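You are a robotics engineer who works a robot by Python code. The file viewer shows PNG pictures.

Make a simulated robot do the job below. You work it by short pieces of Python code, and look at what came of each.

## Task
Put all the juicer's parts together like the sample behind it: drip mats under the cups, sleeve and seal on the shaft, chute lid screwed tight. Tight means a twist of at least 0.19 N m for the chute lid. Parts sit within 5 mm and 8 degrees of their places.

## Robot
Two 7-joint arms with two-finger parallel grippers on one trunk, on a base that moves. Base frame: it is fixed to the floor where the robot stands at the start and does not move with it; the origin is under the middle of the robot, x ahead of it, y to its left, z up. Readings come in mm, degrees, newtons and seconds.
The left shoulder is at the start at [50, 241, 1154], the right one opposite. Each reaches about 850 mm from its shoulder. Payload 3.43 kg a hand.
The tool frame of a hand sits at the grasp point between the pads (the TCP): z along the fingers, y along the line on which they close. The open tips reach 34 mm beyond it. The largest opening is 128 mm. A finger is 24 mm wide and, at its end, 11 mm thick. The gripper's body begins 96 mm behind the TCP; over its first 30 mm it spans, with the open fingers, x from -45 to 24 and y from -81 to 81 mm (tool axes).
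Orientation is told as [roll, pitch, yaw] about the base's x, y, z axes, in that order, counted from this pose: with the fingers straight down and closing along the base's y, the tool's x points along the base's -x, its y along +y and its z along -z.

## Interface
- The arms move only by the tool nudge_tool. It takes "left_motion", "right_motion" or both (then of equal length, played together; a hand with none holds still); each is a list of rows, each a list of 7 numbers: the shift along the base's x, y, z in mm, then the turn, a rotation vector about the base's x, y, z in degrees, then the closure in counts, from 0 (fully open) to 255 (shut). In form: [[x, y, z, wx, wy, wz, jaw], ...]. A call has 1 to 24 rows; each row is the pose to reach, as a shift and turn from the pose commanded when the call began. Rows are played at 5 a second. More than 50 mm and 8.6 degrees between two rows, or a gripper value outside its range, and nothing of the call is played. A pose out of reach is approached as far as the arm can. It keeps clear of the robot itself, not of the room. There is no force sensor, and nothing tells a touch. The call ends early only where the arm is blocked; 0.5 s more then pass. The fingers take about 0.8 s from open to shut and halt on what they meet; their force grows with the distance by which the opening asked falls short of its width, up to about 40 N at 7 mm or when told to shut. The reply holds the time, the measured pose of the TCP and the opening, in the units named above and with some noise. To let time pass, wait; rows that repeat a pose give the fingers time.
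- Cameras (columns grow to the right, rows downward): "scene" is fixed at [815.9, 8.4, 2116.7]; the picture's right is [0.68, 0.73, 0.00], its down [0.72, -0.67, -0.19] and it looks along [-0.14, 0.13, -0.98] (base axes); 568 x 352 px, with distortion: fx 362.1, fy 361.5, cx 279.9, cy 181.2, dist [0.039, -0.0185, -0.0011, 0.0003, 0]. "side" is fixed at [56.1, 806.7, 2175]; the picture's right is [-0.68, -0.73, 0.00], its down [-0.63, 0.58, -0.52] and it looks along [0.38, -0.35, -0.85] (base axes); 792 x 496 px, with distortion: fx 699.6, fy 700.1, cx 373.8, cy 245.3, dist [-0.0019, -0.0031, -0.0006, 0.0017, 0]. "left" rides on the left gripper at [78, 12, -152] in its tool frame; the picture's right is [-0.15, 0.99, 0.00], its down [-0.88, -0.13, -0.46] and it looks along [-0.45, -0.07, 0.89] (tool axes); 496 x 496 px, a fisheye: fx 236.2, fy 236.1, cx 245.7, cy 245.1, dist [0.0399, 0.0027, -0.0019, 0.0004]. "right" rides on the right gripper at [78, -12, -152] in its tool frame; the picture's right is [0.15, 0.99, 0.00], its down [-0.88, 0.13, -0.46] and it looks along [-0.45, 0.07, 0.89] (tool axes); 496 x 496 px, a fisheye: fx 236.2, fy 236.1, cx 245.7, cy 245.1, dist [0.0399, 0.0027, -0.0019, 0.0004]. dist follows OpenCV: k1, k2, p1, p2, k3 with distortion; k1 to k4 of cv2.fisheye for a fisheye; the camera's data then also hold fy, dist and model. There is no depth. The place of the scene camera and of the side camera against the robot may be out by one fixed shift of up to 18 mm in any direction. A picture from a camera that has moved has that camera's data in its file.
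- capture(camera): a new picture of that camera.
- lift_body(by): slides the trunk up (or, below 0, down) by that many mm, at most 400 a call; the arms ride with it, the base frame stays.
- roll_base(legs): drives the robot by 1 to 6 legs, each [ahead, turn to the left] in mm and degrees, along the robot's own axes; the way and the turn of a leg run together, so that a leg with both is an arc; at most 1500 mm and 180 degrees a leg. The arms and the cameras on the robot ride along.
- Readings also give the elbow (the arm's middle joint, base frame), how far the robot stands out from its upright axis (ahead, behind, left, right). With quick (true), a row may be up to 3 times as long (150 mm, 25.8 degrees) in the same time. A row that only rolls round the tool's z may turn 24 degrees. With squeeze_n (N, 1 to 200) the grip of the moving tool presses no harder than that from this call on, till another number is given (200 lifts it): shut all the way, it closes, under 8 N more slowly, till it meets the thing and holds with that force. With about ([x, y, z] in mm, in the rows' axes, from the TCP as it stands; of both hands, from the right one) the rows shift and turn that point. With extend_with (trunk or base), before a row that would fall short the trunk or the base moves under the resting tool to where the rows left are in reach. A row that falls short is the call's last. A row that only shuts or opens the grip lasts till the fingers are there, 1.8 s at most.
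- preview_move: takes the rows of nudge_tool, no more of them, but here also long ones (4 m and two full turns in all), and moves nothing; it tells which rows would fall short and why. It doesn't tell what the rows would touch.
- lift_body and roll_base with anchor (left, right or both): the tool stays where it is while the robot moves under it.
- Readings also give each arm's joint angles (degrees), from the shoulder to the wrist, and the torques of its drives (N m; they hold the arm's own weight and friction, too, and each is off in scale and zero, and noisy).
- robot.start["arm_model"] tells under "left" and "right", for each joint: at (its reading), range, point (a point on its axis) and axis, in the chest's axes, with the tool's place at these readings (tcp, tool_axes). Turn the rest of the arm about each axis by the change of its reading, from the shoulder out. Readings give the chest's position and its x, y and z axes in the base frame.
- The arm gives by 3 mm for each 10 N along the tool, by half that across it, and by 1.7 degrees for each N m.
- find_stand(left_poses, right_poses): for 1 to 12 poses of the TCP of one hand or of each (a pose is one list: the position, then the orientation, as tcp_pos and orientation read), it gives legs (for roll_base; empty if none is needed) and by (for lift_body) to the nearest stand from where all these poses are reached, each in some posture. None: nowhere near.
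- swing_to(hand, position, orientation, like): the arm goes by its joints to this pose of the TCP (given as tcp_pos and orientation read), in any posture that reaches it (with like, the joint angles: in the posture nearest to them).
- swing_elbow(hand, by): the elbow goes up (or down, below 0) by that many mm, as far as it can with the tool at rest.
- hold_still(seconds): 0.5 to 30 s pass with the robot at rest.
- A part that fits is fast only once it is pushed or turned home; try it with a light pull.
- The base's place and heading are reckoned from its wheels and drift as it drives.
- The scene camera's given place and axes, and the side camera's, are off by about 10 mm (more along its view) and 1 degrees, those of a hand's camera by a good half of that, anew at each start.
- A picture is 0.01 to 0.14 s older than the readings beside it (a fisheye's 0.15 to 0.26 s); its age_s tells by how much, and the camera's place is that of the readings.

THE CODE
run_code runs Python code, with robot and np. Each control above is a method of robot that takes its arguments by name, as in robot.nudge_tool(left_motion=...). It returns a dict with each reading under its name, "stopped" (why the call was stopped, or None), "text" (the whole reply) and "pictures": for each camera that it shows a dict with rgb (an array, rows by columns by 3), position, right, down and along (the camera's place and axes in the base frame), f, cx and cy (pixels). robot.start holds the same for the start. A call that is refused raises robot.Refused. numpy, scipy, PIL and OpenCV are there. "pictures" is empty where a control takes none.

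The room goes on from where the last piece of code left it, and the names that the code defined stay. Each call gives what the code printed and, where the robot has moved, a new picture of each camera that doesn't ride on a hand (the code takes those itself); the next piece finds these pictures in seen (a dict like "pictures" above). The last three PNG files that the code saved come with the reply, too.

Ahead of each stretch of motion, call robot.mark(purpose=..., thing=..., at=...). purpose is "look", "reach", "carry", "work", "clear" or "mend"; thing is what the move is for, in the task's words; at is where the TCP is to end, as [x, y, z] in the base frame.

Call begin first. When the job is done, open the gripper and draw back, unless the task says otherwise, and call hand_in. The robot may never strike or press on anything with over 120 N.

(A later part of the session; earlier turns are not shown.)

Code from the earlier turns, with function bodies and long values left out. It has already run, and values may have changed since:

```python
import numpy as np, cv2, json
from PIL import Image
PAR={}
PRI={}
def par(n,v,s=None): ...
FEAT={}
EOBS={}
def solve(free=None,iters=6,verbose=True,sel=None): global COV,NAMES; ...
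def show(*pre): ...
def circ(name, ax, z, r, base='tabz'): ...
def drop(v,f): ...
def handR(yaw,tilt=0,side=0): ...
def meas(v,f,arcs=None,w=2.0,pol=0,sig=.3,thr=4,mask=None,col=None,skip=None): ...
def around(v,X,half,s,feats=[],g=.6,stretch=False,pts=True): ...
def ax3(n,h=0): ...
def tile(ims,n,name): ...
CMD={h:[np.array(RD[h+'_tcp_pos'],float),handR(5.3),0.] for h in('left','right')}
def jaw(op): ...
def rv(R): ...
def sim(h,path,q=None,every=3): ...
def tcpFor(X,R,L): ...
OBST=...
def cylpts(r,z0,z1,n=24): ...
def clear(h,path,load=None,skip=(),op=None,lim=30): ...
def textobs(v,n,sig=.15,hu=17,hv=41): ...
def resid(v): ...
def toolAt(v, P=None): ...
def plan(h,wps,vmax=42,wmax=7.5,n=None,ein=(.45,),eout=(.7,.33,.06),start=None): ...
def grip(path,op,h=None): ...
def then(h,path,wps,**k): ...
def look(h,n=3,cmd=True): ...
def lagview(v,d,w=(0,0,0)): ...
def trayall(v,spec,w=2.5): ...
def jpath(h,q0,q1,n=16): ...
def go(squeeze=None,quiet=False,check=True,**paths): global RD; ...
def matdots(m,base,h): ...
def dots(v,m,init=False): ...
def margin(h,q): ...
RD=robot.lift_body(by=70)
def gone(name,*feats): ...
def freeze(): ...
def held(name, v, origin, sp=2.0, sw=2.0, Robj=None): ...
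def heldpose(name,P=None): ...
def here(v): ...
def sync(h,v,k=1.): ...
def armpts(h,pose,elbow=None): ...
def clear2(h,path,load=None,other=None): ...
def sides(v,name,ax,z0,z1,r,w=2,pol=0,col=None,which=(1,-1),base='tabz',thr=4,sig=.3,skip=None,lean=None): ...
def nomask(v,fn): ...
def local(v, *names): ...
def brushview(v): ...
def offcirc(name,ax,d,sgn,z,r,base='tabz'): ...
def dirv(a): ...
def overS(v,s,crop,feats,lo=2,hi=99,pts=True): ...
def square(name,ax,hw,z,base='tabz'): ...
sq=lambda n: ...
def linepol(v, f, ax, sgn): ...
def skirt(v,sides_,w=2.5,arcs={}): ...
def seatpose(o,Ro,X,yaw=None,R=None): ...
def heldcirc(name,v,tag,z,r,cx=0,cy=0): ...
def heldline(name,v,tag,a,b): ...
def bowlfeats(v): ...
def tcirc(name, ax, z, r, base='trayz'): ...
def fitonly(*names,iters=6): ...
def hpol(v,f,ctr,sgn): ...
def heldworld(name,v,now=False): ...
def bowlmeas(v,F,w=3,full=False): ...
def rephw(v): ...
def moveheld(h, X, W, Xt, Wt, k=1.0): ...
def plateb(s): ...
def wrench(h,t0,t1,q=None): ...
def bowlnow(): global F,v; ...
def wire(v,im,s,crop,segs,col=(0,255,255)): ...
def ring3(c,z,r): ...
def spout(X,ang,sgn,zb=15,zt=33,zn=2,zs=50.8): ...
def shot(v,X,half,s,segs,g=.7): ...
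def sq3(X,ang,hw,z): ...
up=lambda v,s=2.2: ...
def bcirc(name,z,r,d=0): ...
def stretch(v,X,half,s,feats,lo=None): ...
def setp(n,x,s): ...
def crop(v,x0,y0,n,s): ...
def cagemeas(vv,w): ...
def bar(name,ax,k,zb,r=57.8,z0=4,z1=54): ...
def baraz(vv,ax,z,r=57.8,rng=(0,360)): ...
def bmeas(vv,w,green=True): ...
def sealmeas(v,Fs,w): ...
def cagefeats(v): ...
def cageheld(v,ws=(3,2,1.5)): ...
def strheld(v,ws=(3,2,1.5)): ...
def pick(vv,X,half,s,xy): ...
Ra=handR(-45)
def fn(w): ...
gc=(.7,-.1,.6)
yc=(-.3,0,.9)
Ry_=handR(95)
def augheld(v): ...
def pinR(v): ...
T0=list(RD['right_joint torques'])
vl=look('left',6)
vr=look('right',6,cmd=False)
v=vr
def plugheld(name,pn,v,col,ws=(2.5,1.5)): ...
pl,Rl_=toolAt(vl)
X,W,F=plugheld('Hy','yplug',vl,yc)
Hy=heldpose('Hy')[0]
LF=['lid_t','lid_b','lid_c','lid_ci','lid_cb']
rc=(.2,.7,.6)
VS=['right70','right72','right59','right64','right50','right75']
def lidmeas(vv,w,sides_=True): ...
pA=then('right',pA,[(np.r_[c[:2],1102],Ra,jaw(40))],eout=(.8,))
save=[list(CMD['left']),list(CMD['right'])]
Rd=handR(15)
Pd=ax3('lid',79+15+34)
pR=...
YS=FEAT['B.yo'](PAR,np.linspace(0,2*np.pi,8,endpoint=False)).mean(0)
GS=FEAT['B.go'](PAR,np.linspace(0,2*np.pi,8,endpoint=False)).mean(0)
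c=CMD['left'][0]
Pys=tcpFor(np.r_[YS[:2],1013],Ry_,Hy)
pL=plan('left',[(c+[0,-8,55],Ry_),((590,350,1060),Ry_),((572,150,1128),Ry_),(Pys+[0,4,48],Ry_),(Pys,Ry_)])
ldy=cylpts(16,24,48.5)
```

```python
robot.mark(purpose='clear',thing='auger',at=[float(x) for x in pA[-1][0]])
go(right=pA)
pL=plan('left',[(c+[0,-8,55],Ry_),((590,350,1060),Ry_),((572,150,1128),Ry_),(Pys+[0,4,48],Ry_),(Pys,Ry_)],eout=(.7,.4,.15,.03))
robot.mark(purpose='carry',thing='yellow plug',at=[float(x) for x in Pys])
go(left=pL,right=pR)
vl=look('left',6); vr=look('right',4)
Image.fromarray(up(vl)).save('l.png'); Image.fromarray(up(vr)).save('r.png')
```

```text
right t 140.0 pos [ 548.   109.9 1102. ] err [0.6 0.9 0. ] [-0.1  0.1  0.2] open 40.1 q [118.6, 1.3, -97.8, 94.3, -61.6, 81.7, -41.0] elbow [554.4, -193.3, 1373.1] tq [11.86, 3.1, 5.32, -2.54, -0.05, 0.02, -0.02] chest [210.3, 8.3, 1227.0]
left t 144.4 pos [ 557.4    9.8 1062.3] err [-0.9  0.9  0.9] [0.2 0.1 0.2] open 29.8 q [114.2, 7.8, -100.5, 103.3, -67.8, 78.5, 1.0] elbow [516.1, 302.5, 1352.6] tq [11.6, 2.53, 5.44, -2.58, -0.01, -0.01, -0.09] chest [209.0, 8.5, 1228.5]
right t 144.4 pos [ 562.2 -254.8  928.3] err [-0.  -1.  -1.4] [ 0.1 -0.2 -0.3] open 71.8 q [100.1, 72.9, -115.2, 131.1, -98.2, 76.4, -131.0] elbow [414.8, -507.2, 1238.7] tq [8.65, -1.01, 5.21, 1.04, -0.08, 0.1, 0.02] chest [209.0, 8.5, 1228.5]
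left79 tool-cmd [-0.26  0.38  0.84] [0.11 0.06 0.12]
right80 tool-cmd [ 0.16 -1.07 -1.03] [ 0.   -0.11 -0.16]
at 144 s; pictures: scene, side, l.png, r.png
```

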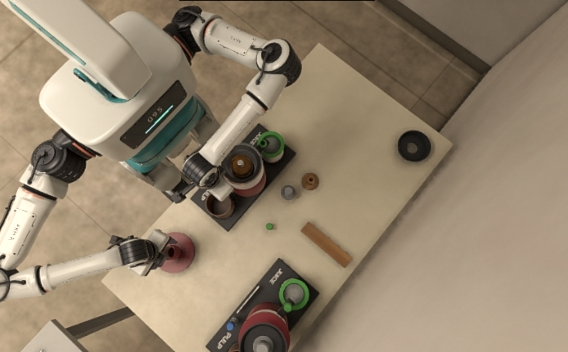

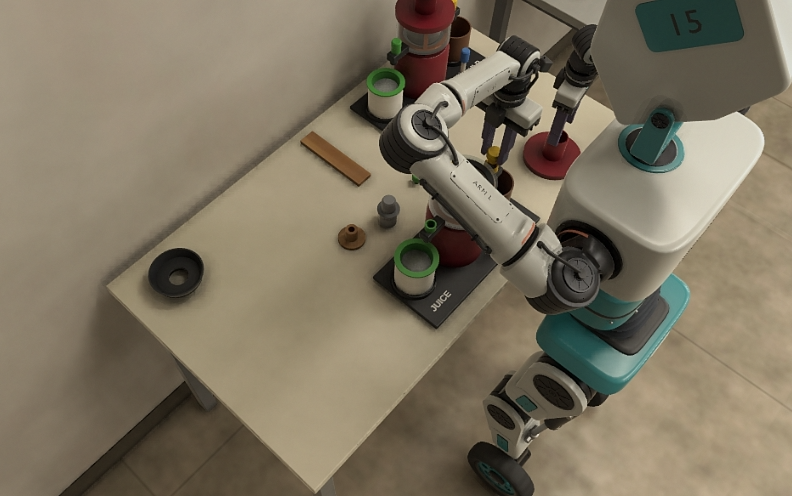

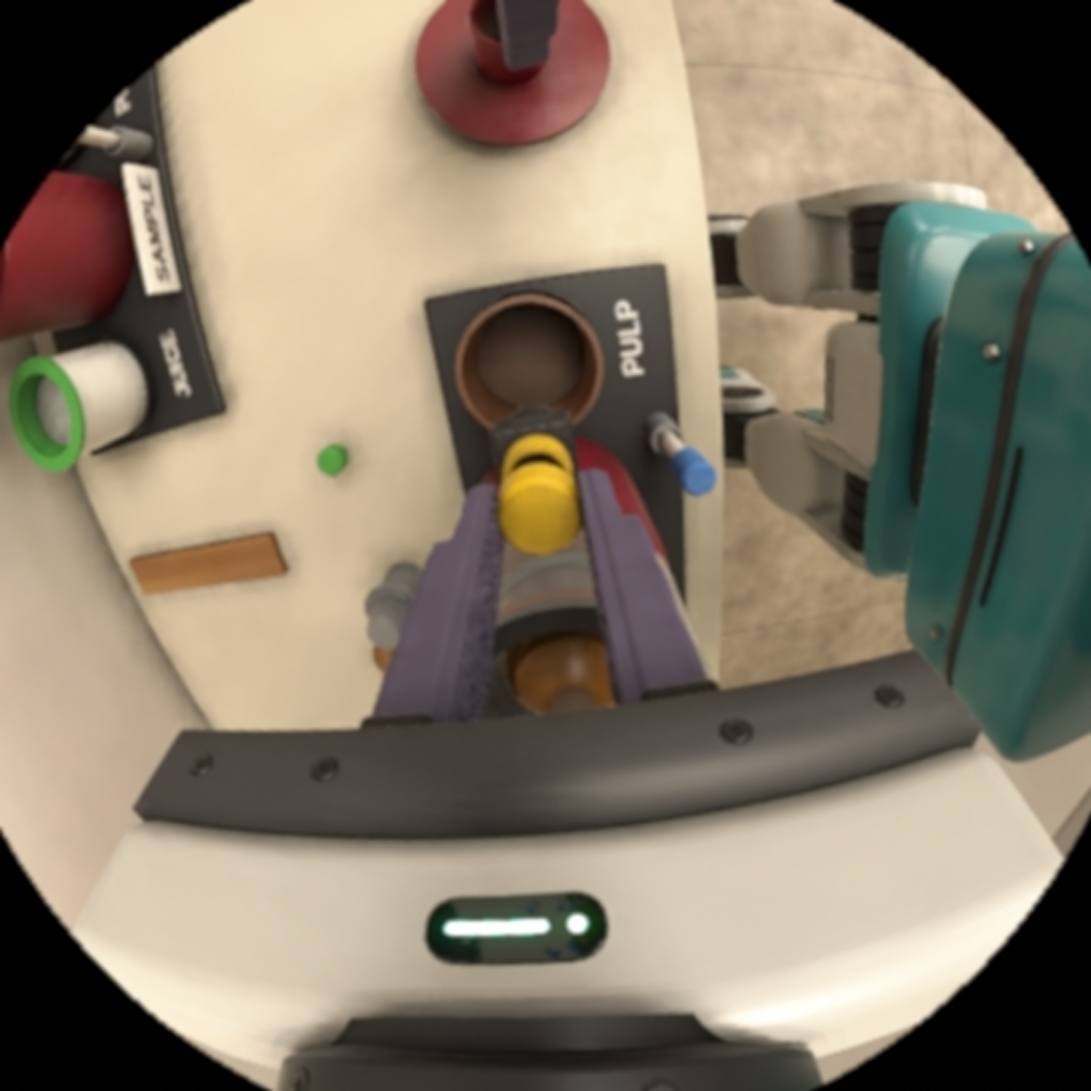

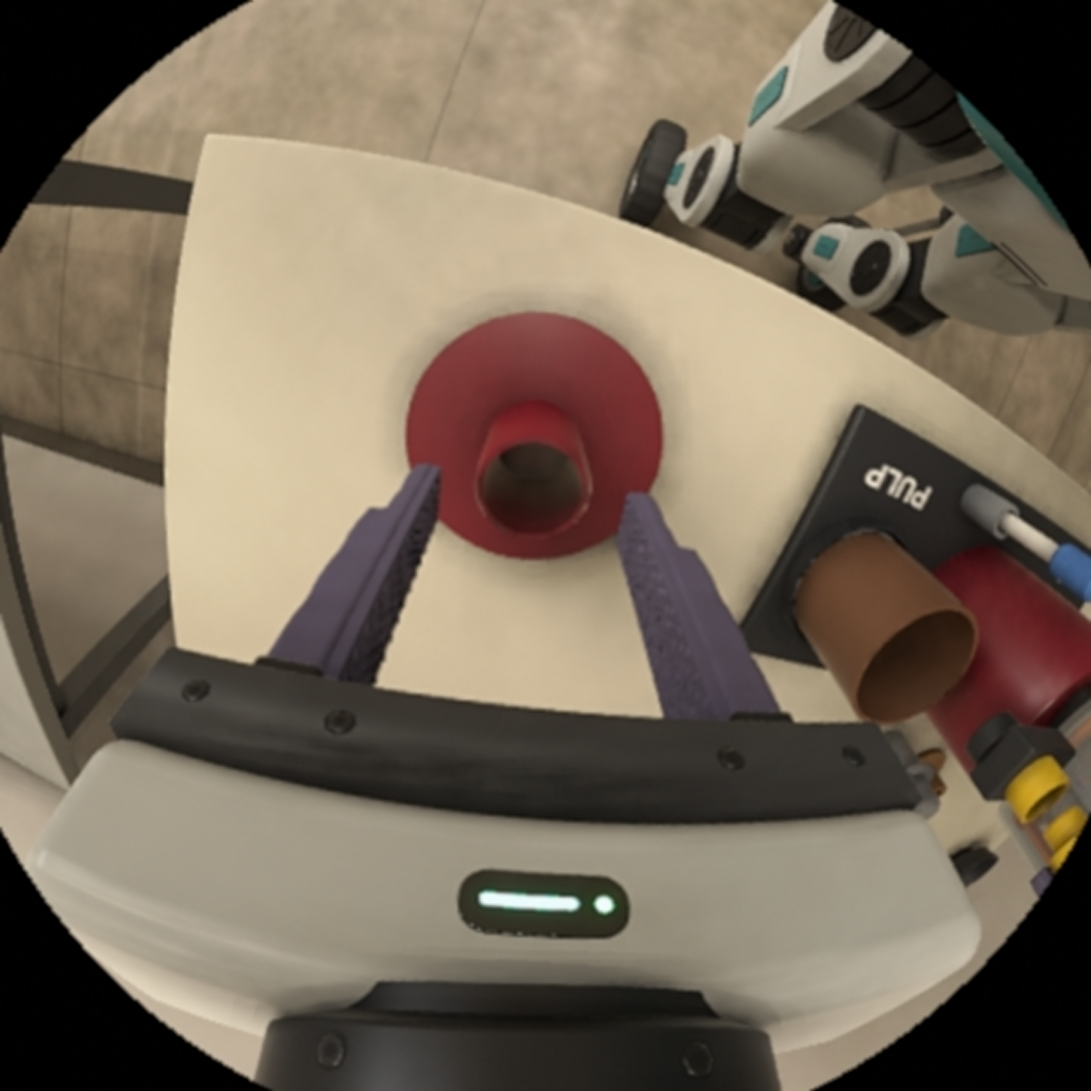

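```python
v=vl; textobs(v,'tP'); trayall(v,{'r':[(.05,.95)],'n':[(.05,.25)],'f':[(.75,.95)]}); local(v); resid(v)
textobs(vr,'tP'); trayall(vr,{'r':[(.3,.95)],'n':[(.05,.3)]}); local(vr); resid(vr)
X,W,F=plugheld('Hy','yplug',v,yc,ws=()) 
Fr=[]
for k,f in F.items(): Fr.append(f)
a=stretch(v,np.r_[YS[:2],1015],34,10,['B.yo','B.yi']+Fr); a0=stretch(v,np.r_[YS[:2],1015],34,10,[])
b=around(vr,np.r_[YS[:2],1005],34,10,['B.yo','B.yi']+Fr,g=.7)
tile([a0,a,b,around(vr,np.r_[YS[:2],1005],34,10,[],g=.7)],2,'b.png')
```

```text
tP [-0.02 -0.15]; tray.r@left79 70 -0.01 0.07; tray.n@left79 35 -0.15 0.14; tray.f@left79 35 -0.09 0.04; 
tP [0.41 0.17]; tray.r@right80 66 -0.02 0.08; tray.n@right80 37 -0.04 0.07; 
Hy_hx=-0.5 Hy_wx=-0.1 Hy_hy=-0.4 Hy_wy=-0.0 Hy_hz=48.4 Hy_wz=0.0
yplug [ 557.93    9.34 1014.06] [-0.07  0.17 -0.02]
at 144 s; pictures: b.png
```

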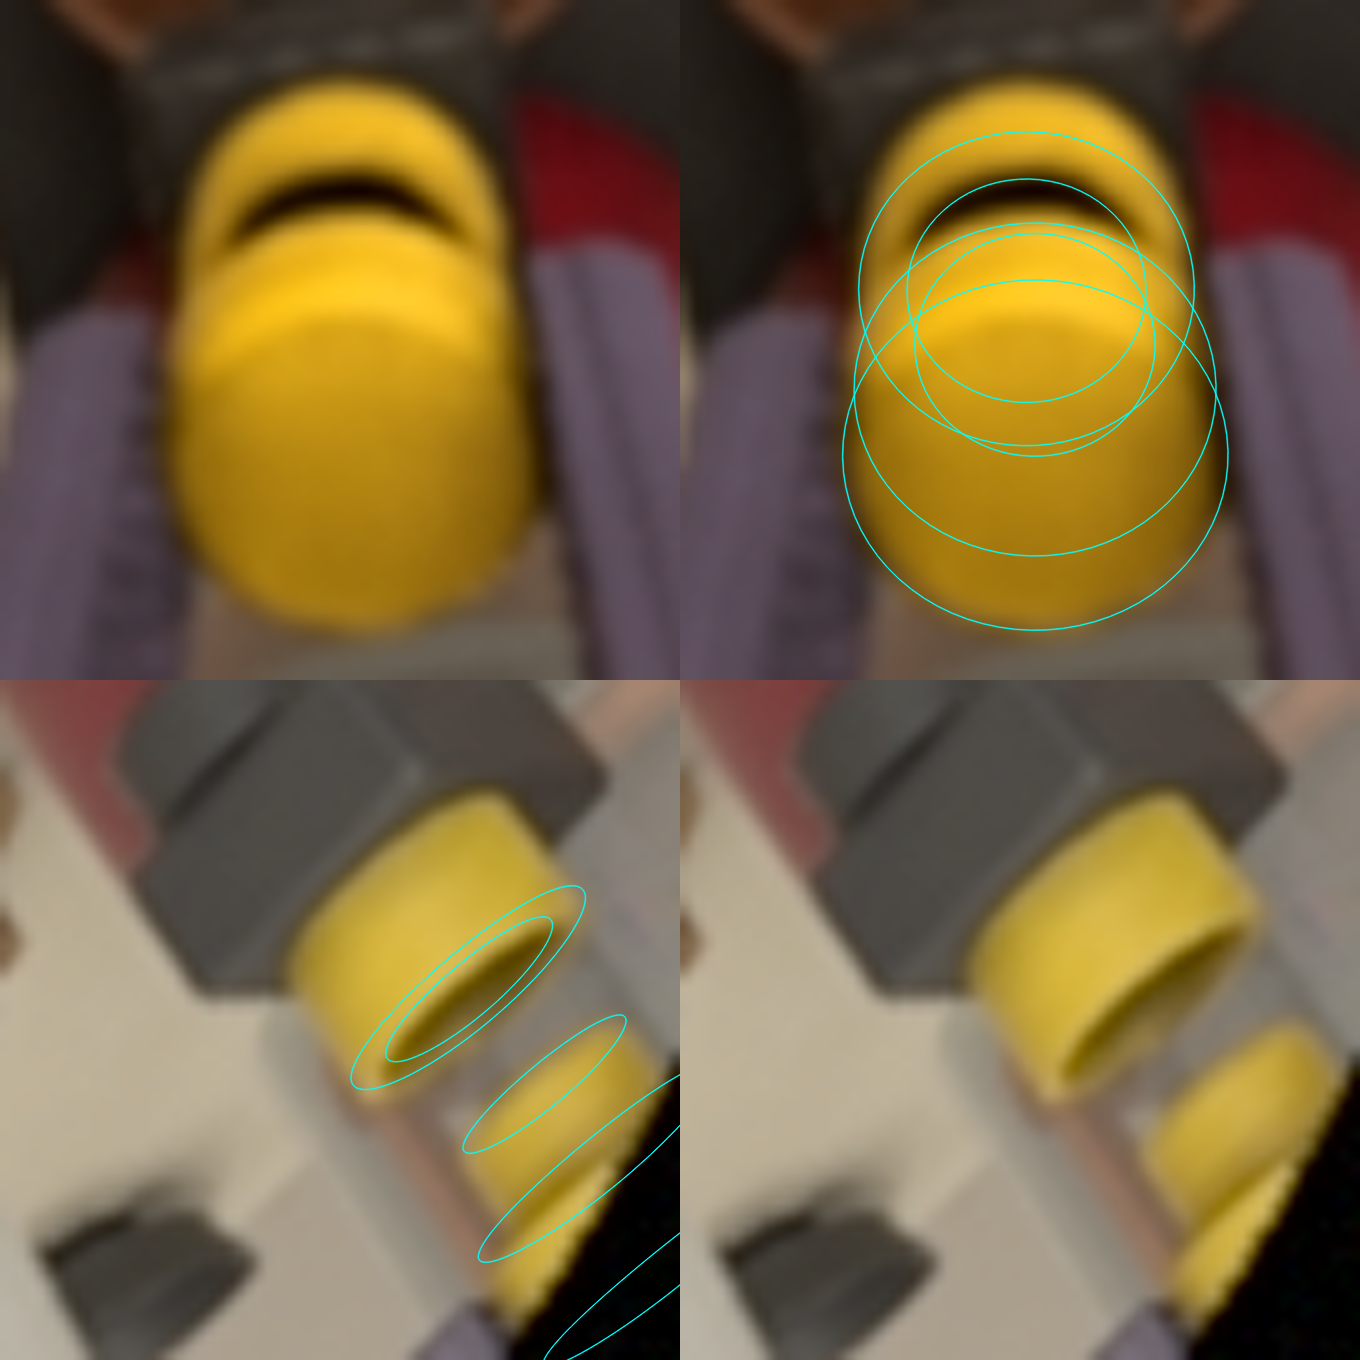

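```python
par('Y_x',558.7,3); par('Y_y',9.3,3); par('Y_t_h',200,3); par('Y_b_h',185,4); par('Y_o_r',16,1); par('Y_i_r',11.5,1)
circ('Y_o','Y','Y_t_h','Y_o_r'); circ('Y_i','Y','Y_t_h','Y_i_r'); circ('Y_b','Y','Y_b_h','Y_o_r')
for k in list(EOBS):
    if k[1] in('B.yo','B.yi'): drop(*k)
yo=(-.7,-.6,.3); yi=(.7,.6,-.3)
VY=['left58','left60','left61','left69','left71','left79','right80','right50','right52','right57','right66']
def ymeas(w):
    for vv in VY:
        if vv=='left79':
            nomask(vv,lambda:(meas(vv,'Y_i',[(-45,45)],w,col=yi),meas(vv,'Y_b',[(-60,60)],w,col=yo)))
        elif vv=='right80':
            meas(vv,'Y_i',[(-70,70)],w,col=yi,thr=2); meas(vv,'Y_b',[(-75,75)],w,col=yo); sides(vv,'Y_s','Y',187,198,'Y_o_r',w,col=(-.3,-.3,.9),thr=2)
        elif vv.startswith('left'):
            meas(vv,'Y_o',[(90,270)],w,col=yo); meas(vv,'Y_b',[(-85,85)],w,col=yo); meas(vv,'Y_i',[(-85,85)],w,col=yi)
        else:
            meas(vv,'Y_i',[(-80,80)],w,col=yi); meas(vv,'Y_b',[(-60,60)],w,col=yo)
for w in(2.5,1.5,1.2):
    ymeas(w); solve(free=lambda n:n.startswith(('Y_',)+tuple(a+'_' for a in VY)),sel=lambda a,f:(a in VY and not f.startswith(('H','SL','B.'))) or f.startswith('Y_'),verbose=False)
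show('Y_'); print(heldworld('Hy','left79',True)[0])
for vv in VY: resid(vv)
tile([stretch(vv,ax3('Y',195),28,6,['Y_o','Y_i','Y_b']) if vv!='right80' else around(vv,ax3('Y',195),28,6,['Y_o','Y_i','Y_b']) for vv in['left58','left61','left69','left79','right80','right50','right57','right66']],4,'b.png')
```

```text
Y_x=558.9(0.1) Y_y=8.8(0.1) Y_t_h=198.8(0.2) Y_b_h=184.0(0.2) Y_o_r=15.8(0.0) Y_i_r=11.7(0.0)
[ 558.01900007    9.56846991 1014.24618715]
tP [0.07 0.07]; tray.r@left58 23 0.05 0.05; tray.n@left58 37 -0.05 0.1; tray.f@left58 31 0.05 0.04; Hse.t@left58 33 0.1 0.19; Hse.b@left58 18 -0.25 0.31; Hse.ti@left58 24 0.19 0.31; Hse.bi@left58 23 -0.12 0.08; gplug_t 17 0.04 0.1; gplug_m 15 -0.11 0.48; Y_o 51 0.04 0.19; Y_b 41 -0.3 0.41; Y_i 35 0.15 0.46; 
tP [0.14 0.19]; tray.r@left60 24 -0.07 0.07; tray.n@left60 39 -0.04 0.09; tray.f@left60 33 -0.03 0.05; Y_o 56 0.08 0.23; Y_b 44 -0.09 0.51; Y_i 38 0.04 0.46; 
tP [0.01 0.  ]; tray.r@left61 26 -0.02 0.06; tray.n@left61 42 0.06 0.1; tray.f@left61 35 -0.08 0.04; Y_o 64 0.08 0.18; Y_b 47 0.03 0.58; Y_i 38 0.13 0.43; 
tP [0.04 0.18]; tray.r@left69 19 -0.2 0.07; tray.n@left69 31 -0.08 0.09; tray.f@left69 26 -0.07 0.05; gplug_t 14 0.14 0.08; gplug_m 13 0.11 0.23; Y_o 36 -0.24 0.13; Y_b 32 -0.32 0.26; Y_i 25 0.24 0.32; 
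tP [0.01 0.01]; tray.r@left71 23 -0.23 0.07; tray.n@left71 37 -0.01 0.1; tray.f@left71 31 -0.06 0.04; Ht.o@left71 48 -0.23 0.67; Ht.i@left71 30 0.29 0.28; Ht.hole@left71 65 -0.14 0.28; Ht.fl@left71 61 -0.26 0.2; Y_o 49 -0.09 0.12; Y_b 42 -0.12 0.48; Y_i 34 0.06 0.34; 
tP [-0.02 -0.26]; tray.r@left79 70 -0.09 0.07; tray.n@left79 35 -0.15 0.14; tray.f@left79 35 -0.04 0.04; Y_i 16 -0.03 0.11; Y_b 27 -0.09 0.08; 
tP [0.54 0.18]; tray.r@right80 66 0.1 0.06; tray.n@right80 37 -0.13 0.07; Y_i 17 0.51 0.16; Y_b 24 -0.32 0.25; Y_s.s1@right80 7 0.36 0.11; Y_s.s-1@right80 5 0.75 0.68; 
tP [0.5  0.18]; tJ [0.16 0.22]; tray.n@right50 111 0.11 0.08; tray.r@right50 30 0.1 0.07; tray.l@right50 23 0.03 0.04; seal_o 14 0.02 0.12; seal_b 13 -0.11 0.2; B.go 20 -0.04 0.43; B.gi 28 -0.08 0.6; yplug_t 14 -0.01 0.27; yplug_m 8 0.48 0.21; yplug_b 5 -0.05 0.03; lid_t 38 0.11 0.15; lid_b 66 -0.07 0.4; lid_ci 25 0.4 0.26; lid_cb 24 0.3 0.23; lid_c 17 0.91 0.07; Y_i 27 -0.09 0.35; Y_b 26 0.18 0.13; 
tP [ 0.38 -0.02]; tJ [ 0.2  -0.02]; tray.n@right52 112 -0.18 0.07; tray.r@right52 31 -0.19 0.08; tray.l@right52 23 -0.24 0.03; B.go 23 0.21 0.43; B.gi 29 -0.68 0.63; Y_i 28 -0.28 0.27; Y_b 27 0.06 0.13; 
tP [0.3  0.08]; tJ [0.15 0.08]; tray.n@right57 114 -0.0 0.08; tray.r@right57 33 -0.07 0.07; tray.l@right57 25 -0.04 0.06; B.go 26 -0.16 0.38; B.gi 34 0.26 0.8; SL_t 20 -0.14 0.29; SL_i 39 0.01 0.65; Y_i 32 -0.23 0.22; Y_b 31 0.17 0.2; 
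tP [ 0.65 -0.03]; tJ [0.1  0.01]; tray.n@right66 99 0.03 0.14; tray.r@right66 20 -0.08 0.08; tray.l@right66 25 -0.02 0.1; Hc.t@right66 115 -0.1 0.29; Hc.ti@right66 52 -0.31 0.61; Hc.tib@right66 41 -0.29 0.13; Hc.bt@right66 46 0.47 0.1; Hc.bib@right66 64 0.1 0.41; Hc.b@right66 28 0.86 0.57; Y_i 16 -0.09 0.15; Y_b 14 0.24 0.44;
at 144 s; pictures: b.png
```

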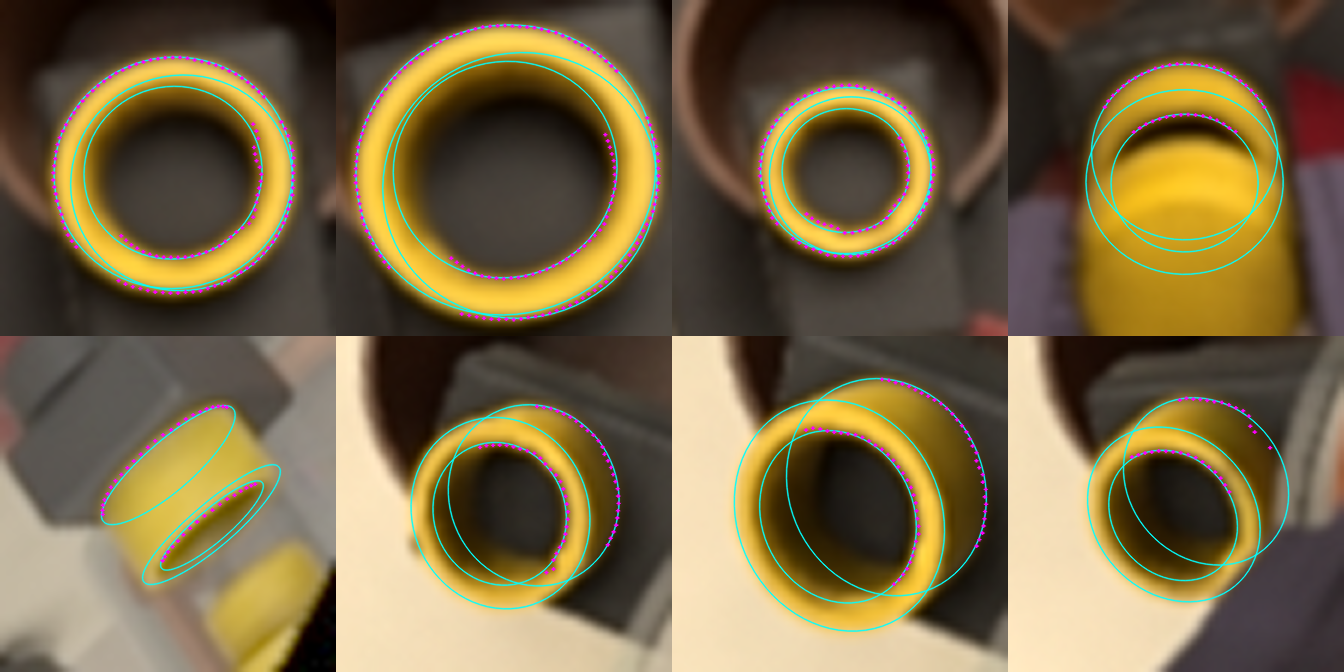

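```python
v=vr
for w in(2.5,1.5):
    meas(v,'lid_t',[(60,140),(220,300),(160,200)],w,col=rc); meas(v,'lid_b',[(-40,40)],w,col=rc); meas(v,'lid_ci',[(-80,80)],w,col=(1,.3,.3),thr=3); meas(v,'lid_cb',[(-70,70)],w,col=(-.3,.9,.8),thr=1)
    solve(free=lambda n:n.startswith(('lid_',v+'_')),sel=lambda a,f:a==v or f.startswith('lid'),verbose=False)
show('lid'); off=here(v)[0]-CMD['right'][0]; print(off)
Pg=ax3('lid',70)-off*np.array([.8,.8,0])
pR=plan('right',[(Pg,Rd,jaw(64))],eout=(.6,.25,.05))
c=CMD['left'][0]+np.array([.8,-.7,0]); j=CMD['left'][2]
pL=[(c+[0,0,z],Ry_,j) for z in(-4,-7.5,-9.3,-9.7)]
robot.mark(purpose='carry',thing='yellow plug',at=[float(x) for x in pL[-1][0]])
go(left=pL,right=pR)
vl=look('left',8); v=vl
def pinY(v):
    textobs(v,'tP'); trayall(v,{'r':[(.05,.95)],'n':[(.05,.25)],'f':[(.75,.95)]}); local(v)
    for w in(2,1.2): nomask(v,lambda:meas(v,'Y_b',[(-65,65)],w,col=yo)); local(v)
    resid(v)
pinY(v); X,W,F=plugheld('Hy','yplug',v,yc,ws=()); print(ax3('Y',PAR['Y_t_h']))
tile([stretch(v,ax3('Y',205),30,10,ff) for ff in([],['Y_o','Y_i','Y_b']+list(F.values()))],2,'b.png')
```

```text
lid_x=562.2(0.0) lid_y=-253.9(0.1) lid_t_h=11.3(0.2) lid_t_r=70.6(0.1) lid_c_h=76.9(0.1) lid_c_r=24.7(0.1) lid_ci_r=20.3(0.1)
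[ 0.28568688  0.10421165 -1.02115721]
left t 146.2 pos [ 559.6    9.1 1052.7] err [0.5 0.9 1. ] [0.2 0.1 0.3] open 29.8 q [113.3, 7.5, -101.3, 103.5, -68.8, 77.6, 1.3] elbow [524.3, 301.4, 1347.4] tq [11.8, 1.4, 5.92, -2.79, 0.02, 0.04, -0.09] chest [209.0, 8.6, 1228.5]
right t 146.2 pos [ 561.2 -253.4  872.9] err [-0.8  0.6  1.2] [-0.1 -0.1 -0.3] open 64.2 q [91.9, 69.8, -118.4, 127.5, -106.5, 68.8, -128.9] elbow [430.3, -497.9, 1222.9] tq [8.8, 0.01, 4.71, 1.47, -0.02, 0.08, 0.01] chest [209.0, 8.6, 1228.5]
left81 tool-cmd [0.14 0.12 1.25] [0.11 0.07 0.19]
tP [-0.04 -0.11]; tray.r@left81 70 -0.03 0.08; tray.n@left81 36 -0.09 0.11; tray.f@left81 36 0.02 0.05; Y_b 30 -0.05 0.12; 
Hy_hx=-0.5 Hy_wx=-0.1 Hy_hy=-0.4 Hy_wy=-0.0 Hy_hz=48.4 Hy_wz=0.0
yplug [ 558.91    8.9  1004.76] [-0.04  0.22  0.03]
[ 558.93579225    8.84673883 1000.44880855]
at 146 s; pictures: scene, side, b.png
```

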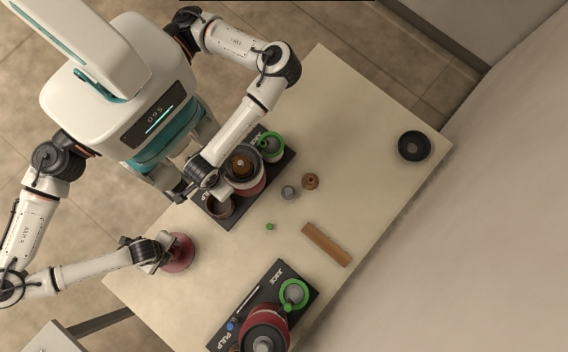

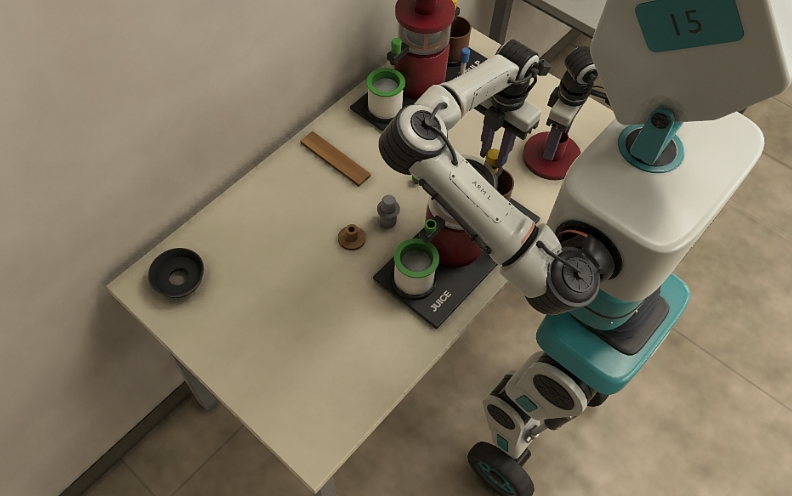

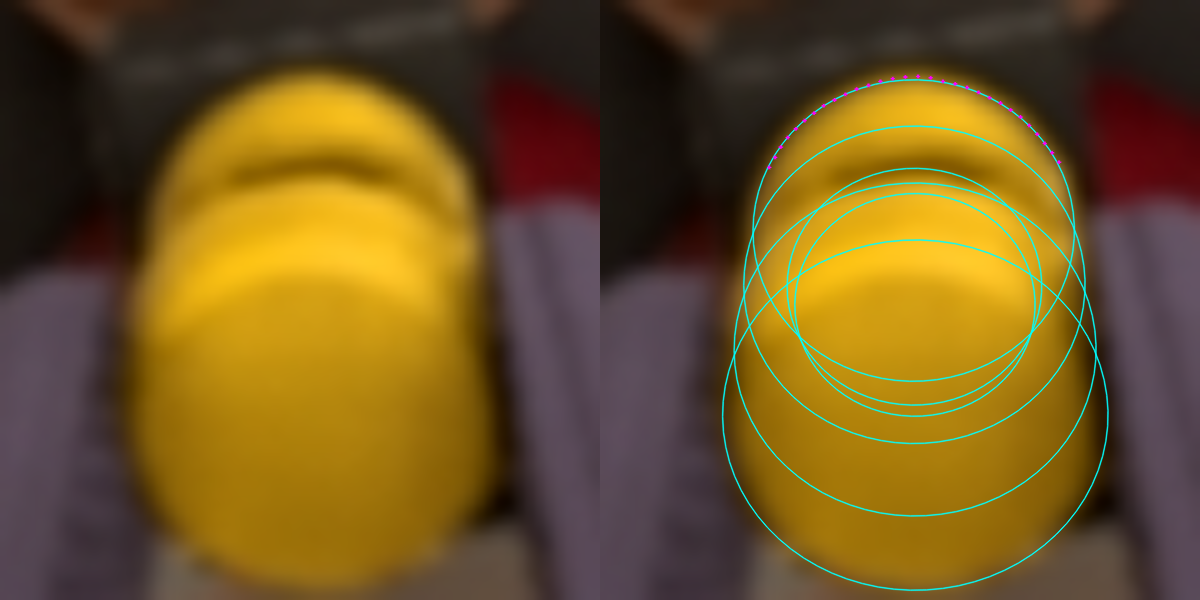

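```python
c=CMD['left'][0].copy(); j=CMD['left'][2]
pL=[(c+[0,0,z],Ry_,j) for z in(-3,-7,-11.5,-15,-16.3)]
pR=[(CMD['right'][0],Rd,jaw(41))]*len(pL)
T0=list(RD['left_joint torques'])
robot.mark(purpose='work',thing='yellow plug',at=[float(x) for x in pL[-1][0]])
go(left=pL,right=pR)
print(wrench('left',T0,RD['left_joint torques']))
vl=look('left',8,cmd=False); v=vl; pinY(v); X,W,F=plugheld('Hy','yplug',v,yc,ws=())
tile([stretch(v,ax3('Y',205),30,10,ff) for ff in([],['Y_o','Y_b']+list(F.values()))],2,'b.png')
vr=look('right',6); Image.fromarray(up(vr)).save('r.png')
```

```text
left t 147.4 pos [ 558.9    8.5 1035.9] err [-0.2  0.3  0.5] [0.3 0.1 0.2] open 30.1 q [111.8, 7.0, -102.8, 103.7, -70.6, 76.2, 1.8] elbow [522.3, 298.0, 1339.0] tq [10.69, 1.39, 5.21, -2.88, -0.35, -0.69, -0.05] chest [208.8, 8.8, 1228.5]
right t 147.4 pos [ 561.  -253.2  872.9] err [-1.   0.8  1.2] [-0.1 -0.1 -0.3] open 49.0 q [91.8, 69.8, -118.4, 127.4, -106.5, 68.8, -128.9] elbow [430.3, -497.9, 1222.9] tq [8.75, -0.67, 4.99, 1.25, 0.0, 0.14, 0.05] chest [208.8, 8.8, 1228.5]
[-1.29  1.43  4.75  0.32  0.11 -0.04]
left82 tool-cmd [-0.68 -0.37  0.57] [0.33 0.16 0.22]
tP [0.13 0.21]; tray.r@left82 70 -0.22 0.07; tray.n@left82 37 -0.18 0.14; tray.f@left82 37 -0.19 0.04; Y_b 32 -0.2 0.09; 
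Hy_hx=-0.5 Hy_wx=-0.1 Hy_hy=-0.4 Hy_wy=-0.0 Hy_hz=48.4 Hy_wz=0.0
yplug [558.85   9.27 988.83] [0.2  0.2  0.06]
right83 tool-cmd [-0.57  0.34  1.23] [-0.06 -0.04 -0.17]
at 147 s; pictures: scene, side, b.png, r.png
```

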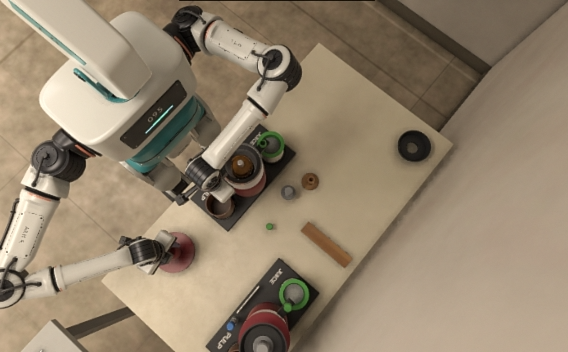

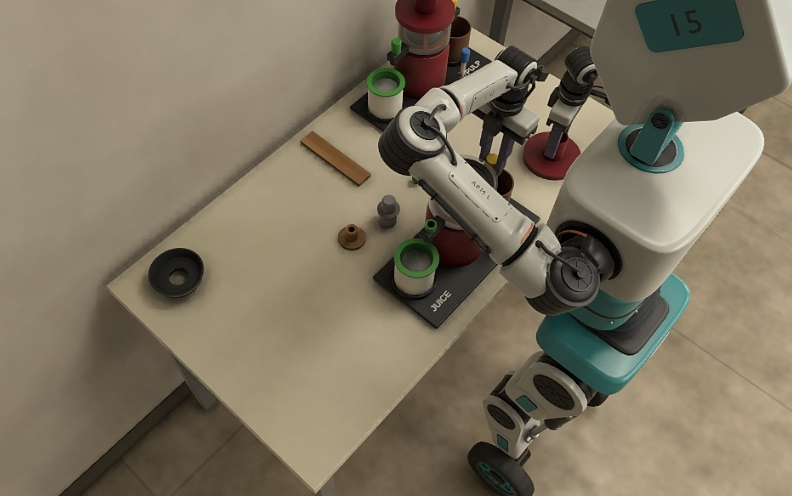

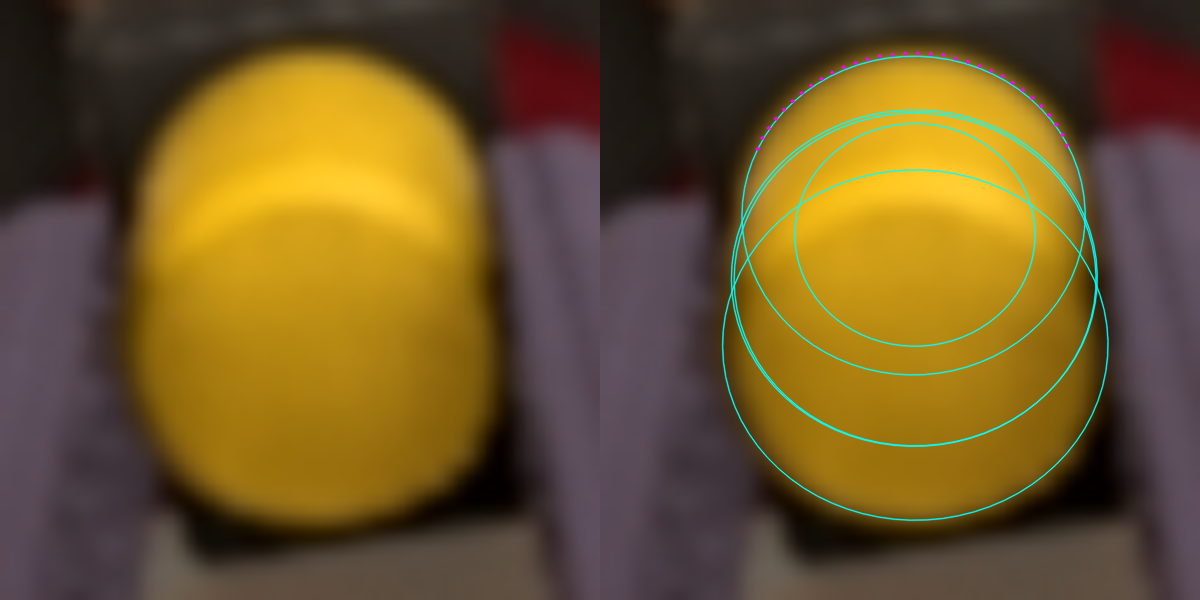

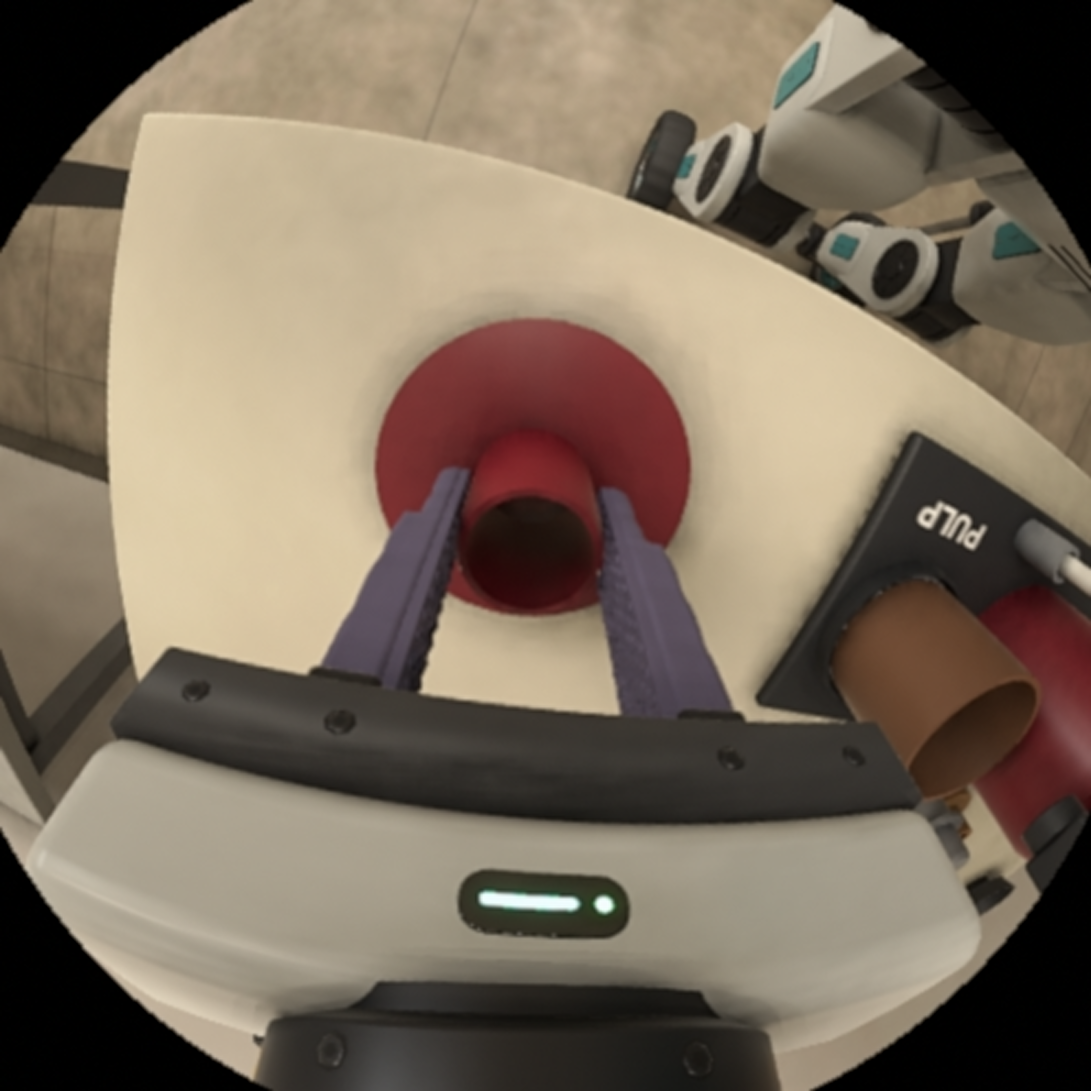

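```python
OBST['ysock']=('Y',165,214,17)
c=CMD['left'][0].copy()
pA=[(c+[0,0,1.2],Ry_,jaw(46))]; 
pA=then('left',pA,[(c+[3,0,30],Ry_,jaw(46))],eout=(.8,))
save=list(CMD['left']); CMD['left']=list(pA[-1])
Pgp=ax3('gplug',25+18+34)
pL=plan('left',[((620,18,1068),Ry_,jaw(45)),((715,40,975),Ry_,jaw(42)),(Pgp+[0,0,25],Ry_),(Pgp,Ry_,jaw(42))],ein=(.7,))
print(len(pA),len(pL)); clear('left',pL); clear2('left',pL); sim('left',pL,every=3)
CMD['left']=save; clear('left',pA,op=46)
robot.mark(purpose='clear',thing='yellow plug',at=[float(x) for x in pA[-1][0]])
go(left=pA)
robot.mark(purpose='reach',thing='green plug',at=[float(x) for x in Pgp])
go(left=pL)
vl=look('left',6); Image.fromarray(up(vl)).save('l.png')
```

```text
3 10
clear 10 rows {'finger/gplug': (15.3, 9.7), 'finger/ysock': (16.4, 0.0), 'finger/bowl': (20.4, 1.0), 'body/bowl': (26.8, 5.7)}
hands apart (132, 0)
0 [ 589.   12. 1068.] [ 113    8 -101   97  -68   80   -5] 0.0 elbow [ 519.  301. 1348.]
3 [ 686.   32. 1024.] [ 104    5 -104   77  -74   82  -21] 0.0 elbow [ 537.  290. 1299.]
6 [730.  46. 920.] [  89    2 -103   63  -85   78  -30] 0.0 elbow [ 546.  276. 1218.]
9 [731.  46. 879.] [  82    2 -101   60  -91   77  -31] 0.0 elbow [ 543.  271. 1184.]
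clear 3 rows {'finger/ysock': (4.8, 1.7), 'finger/bowl': (24.6, 2.7)}
left t 148.5 pos [ 564.     9.7 1066.6] err [1.9 1.5 1.2] [-0.1 -0.4  0.2] open 45.8 q [114.0, 8.0, -100.1, 102.7, -68.1, 79.0, 0.4] elbow [518.7, 303.1, 1352.3] tq [11.7, 1.68, 5.36, -2.88, 0.04, 0.08, -0.1] chest [209.1, 8.6, 1228.4]
left t 150.8 pos [730.1  47.  878.5] err [-0.7  0.8 -0.2] [-0.   0.1  0.2] open 42.0 q [88.6, 0.0, -112.2, 60.5, -79.8, 70.2, -31.1] elbow [548.6, 265.7, 1212.8] tq [15.92, -0.3, 4.77, -1.35, 0.05, -0.08, 0.03] chest [209.0, 8.5, 1228.6]
left84 tool-cmd [-0.47  0.44 -0.61] [0.   0.06 0.14]
at 151 s; pictures: scene, side, l.png
```

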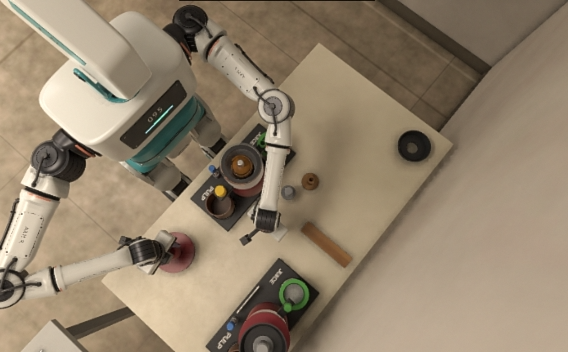

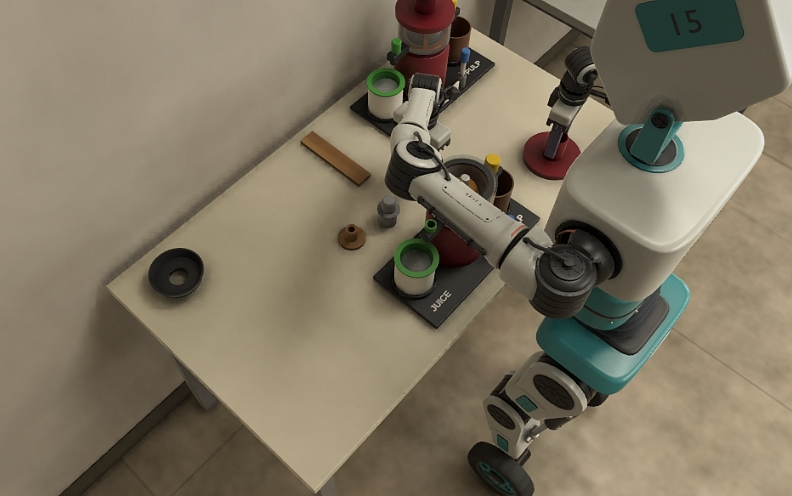

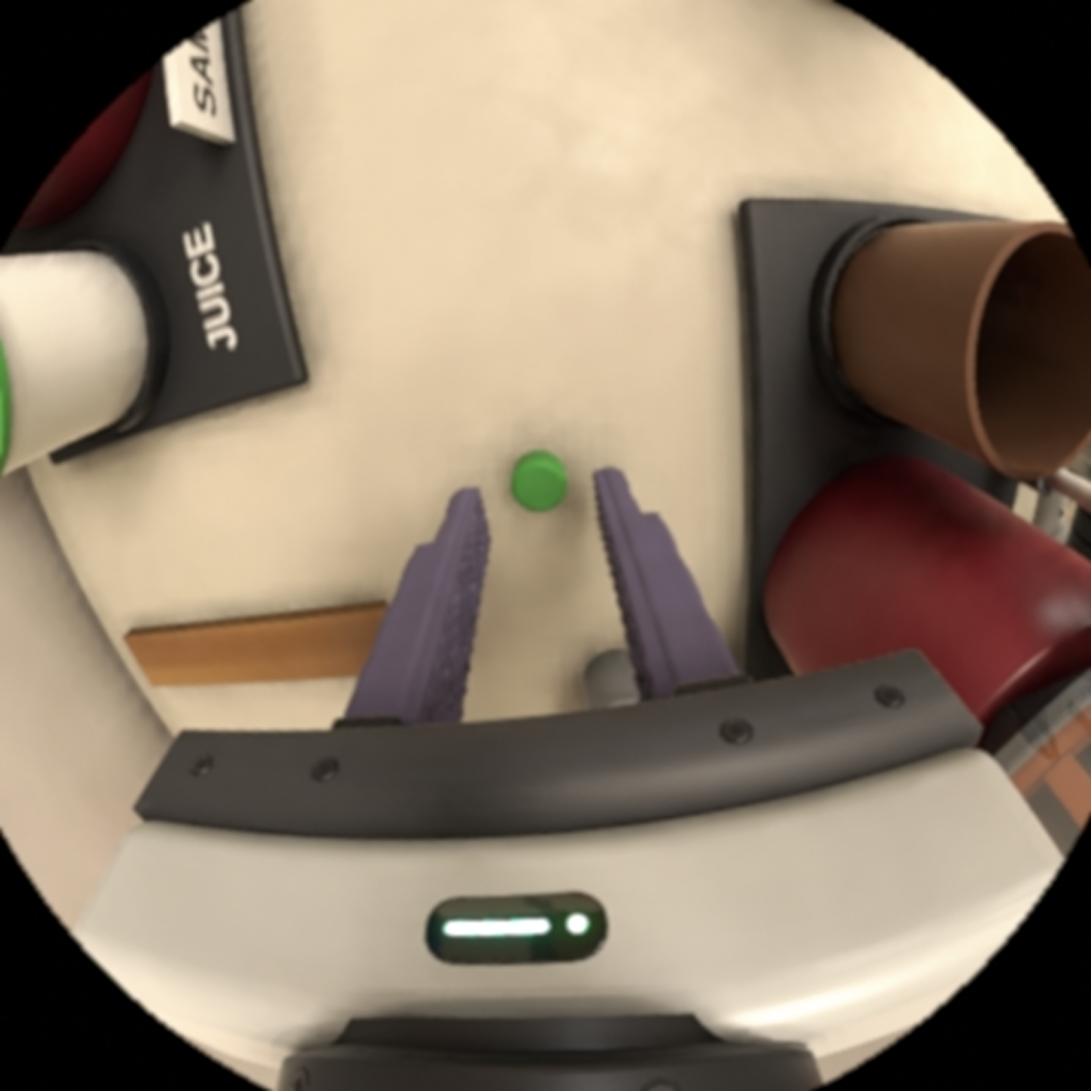

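```python
v=vl; lagview(v,[0,0,1.5]); trayall(v,{'f':[(.55,.95)]}); local(v)
for w in(2.5,1.5):
    meas(v,'gplug_t',[(90,270)],w,col=gc); meas(v,'gplug_m',[(-85,85)],w,col=gc)
    solve(free=lambda n:n.startswith(('gplug_',v+'_')),sel=lambda a,f:a==v or f.startswith('gplug'),verbose=False)
show('gplug'); resid(v); off=here(v)[0]-CMD['left'][0]; print(off)
Pg=ax3('gplug',13.8+34)-off*np.array([.7,.7,0])
pL=plan('left',[(Pg,Ry_,jaw(36))],eout=(.6,.25,.05)); pL=grip(pL,15)
robot.mark(purpose='reach',thing='green plug',at=[float(x) for x in Pg])
go(left=pL)
vl=look('left',8); v=vl; trayall(v,{'f':[(.55,.95)]}); local(v)
pl,Rl_=toolAt(vl); held('Hg',vl,Rl_.T@(ax3('gplug')-pl),1.5,.5,Rl_.T); PRI['Hg_hz']=(PAR['Hg_hz'],.6); setp('Hg_hy',-.3,.3)
X,W,F=plugheld('Hg','gplug',vl,gc); Hg=heldpose('Hg')[0]
Image.fromarray(stretch(vl,ax3('gplug',20),26,12,list(F.values()))).save('a.png')
ims=[stretch(vv,np.r_[GS[:2],995],22,8,['B.go','B.gi']) for vv in['right50','right57','right64','right66','right74','right75','right76','right78']]
tile(ims,4,'b.png')
```

```text
gplug_x=730.8(0.1) gplug_y=46.1(0.1) gplug_t_h=25.3(0.2) gplug_t_r=11.6(0.1) gplug_m_h=11.5(0.3) gplug_b_r=7.6(0.2)
tray.f@left84 6 0.23 0.25; gplug_t 31 -0.11 0.16; gplug_m 28 -0.07 0.11; 
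[-0.76742477  0.35723399 -0.33491866]
left t 152.5 pos [729.7  47.5 850.7] err [-1.6  1.6  1.2] [0.1 0.2 0.2] open 22.3 q [85.4, -1.0, -113.3, 58.1, -81.2, 68.1, -31.8] elbow [546.3, 260.2, 1198.1] tq [15.18, -0.89, 4.63, -1.03, 0.05, 0.04, -0.02] chest [209.0, 8.6, 1228.6]
left85 tool-cmd [-1.89  0.55  0.43] [0.04 0.11 0.13]
Hg_hx=0.4(0.3) Hg_wx=-0.2(0.5) Hg_hy=-0.5(0.2) Hg_wy=-0.2(0.5) Hg_hz=48.6(0.5) Hg_wz=-0.0(0.5)
gplug [729.91  46.08 801.32] [0.14 0.17 0.  ]
at 153 s; pictures: scene, side, a.png, b.png
```

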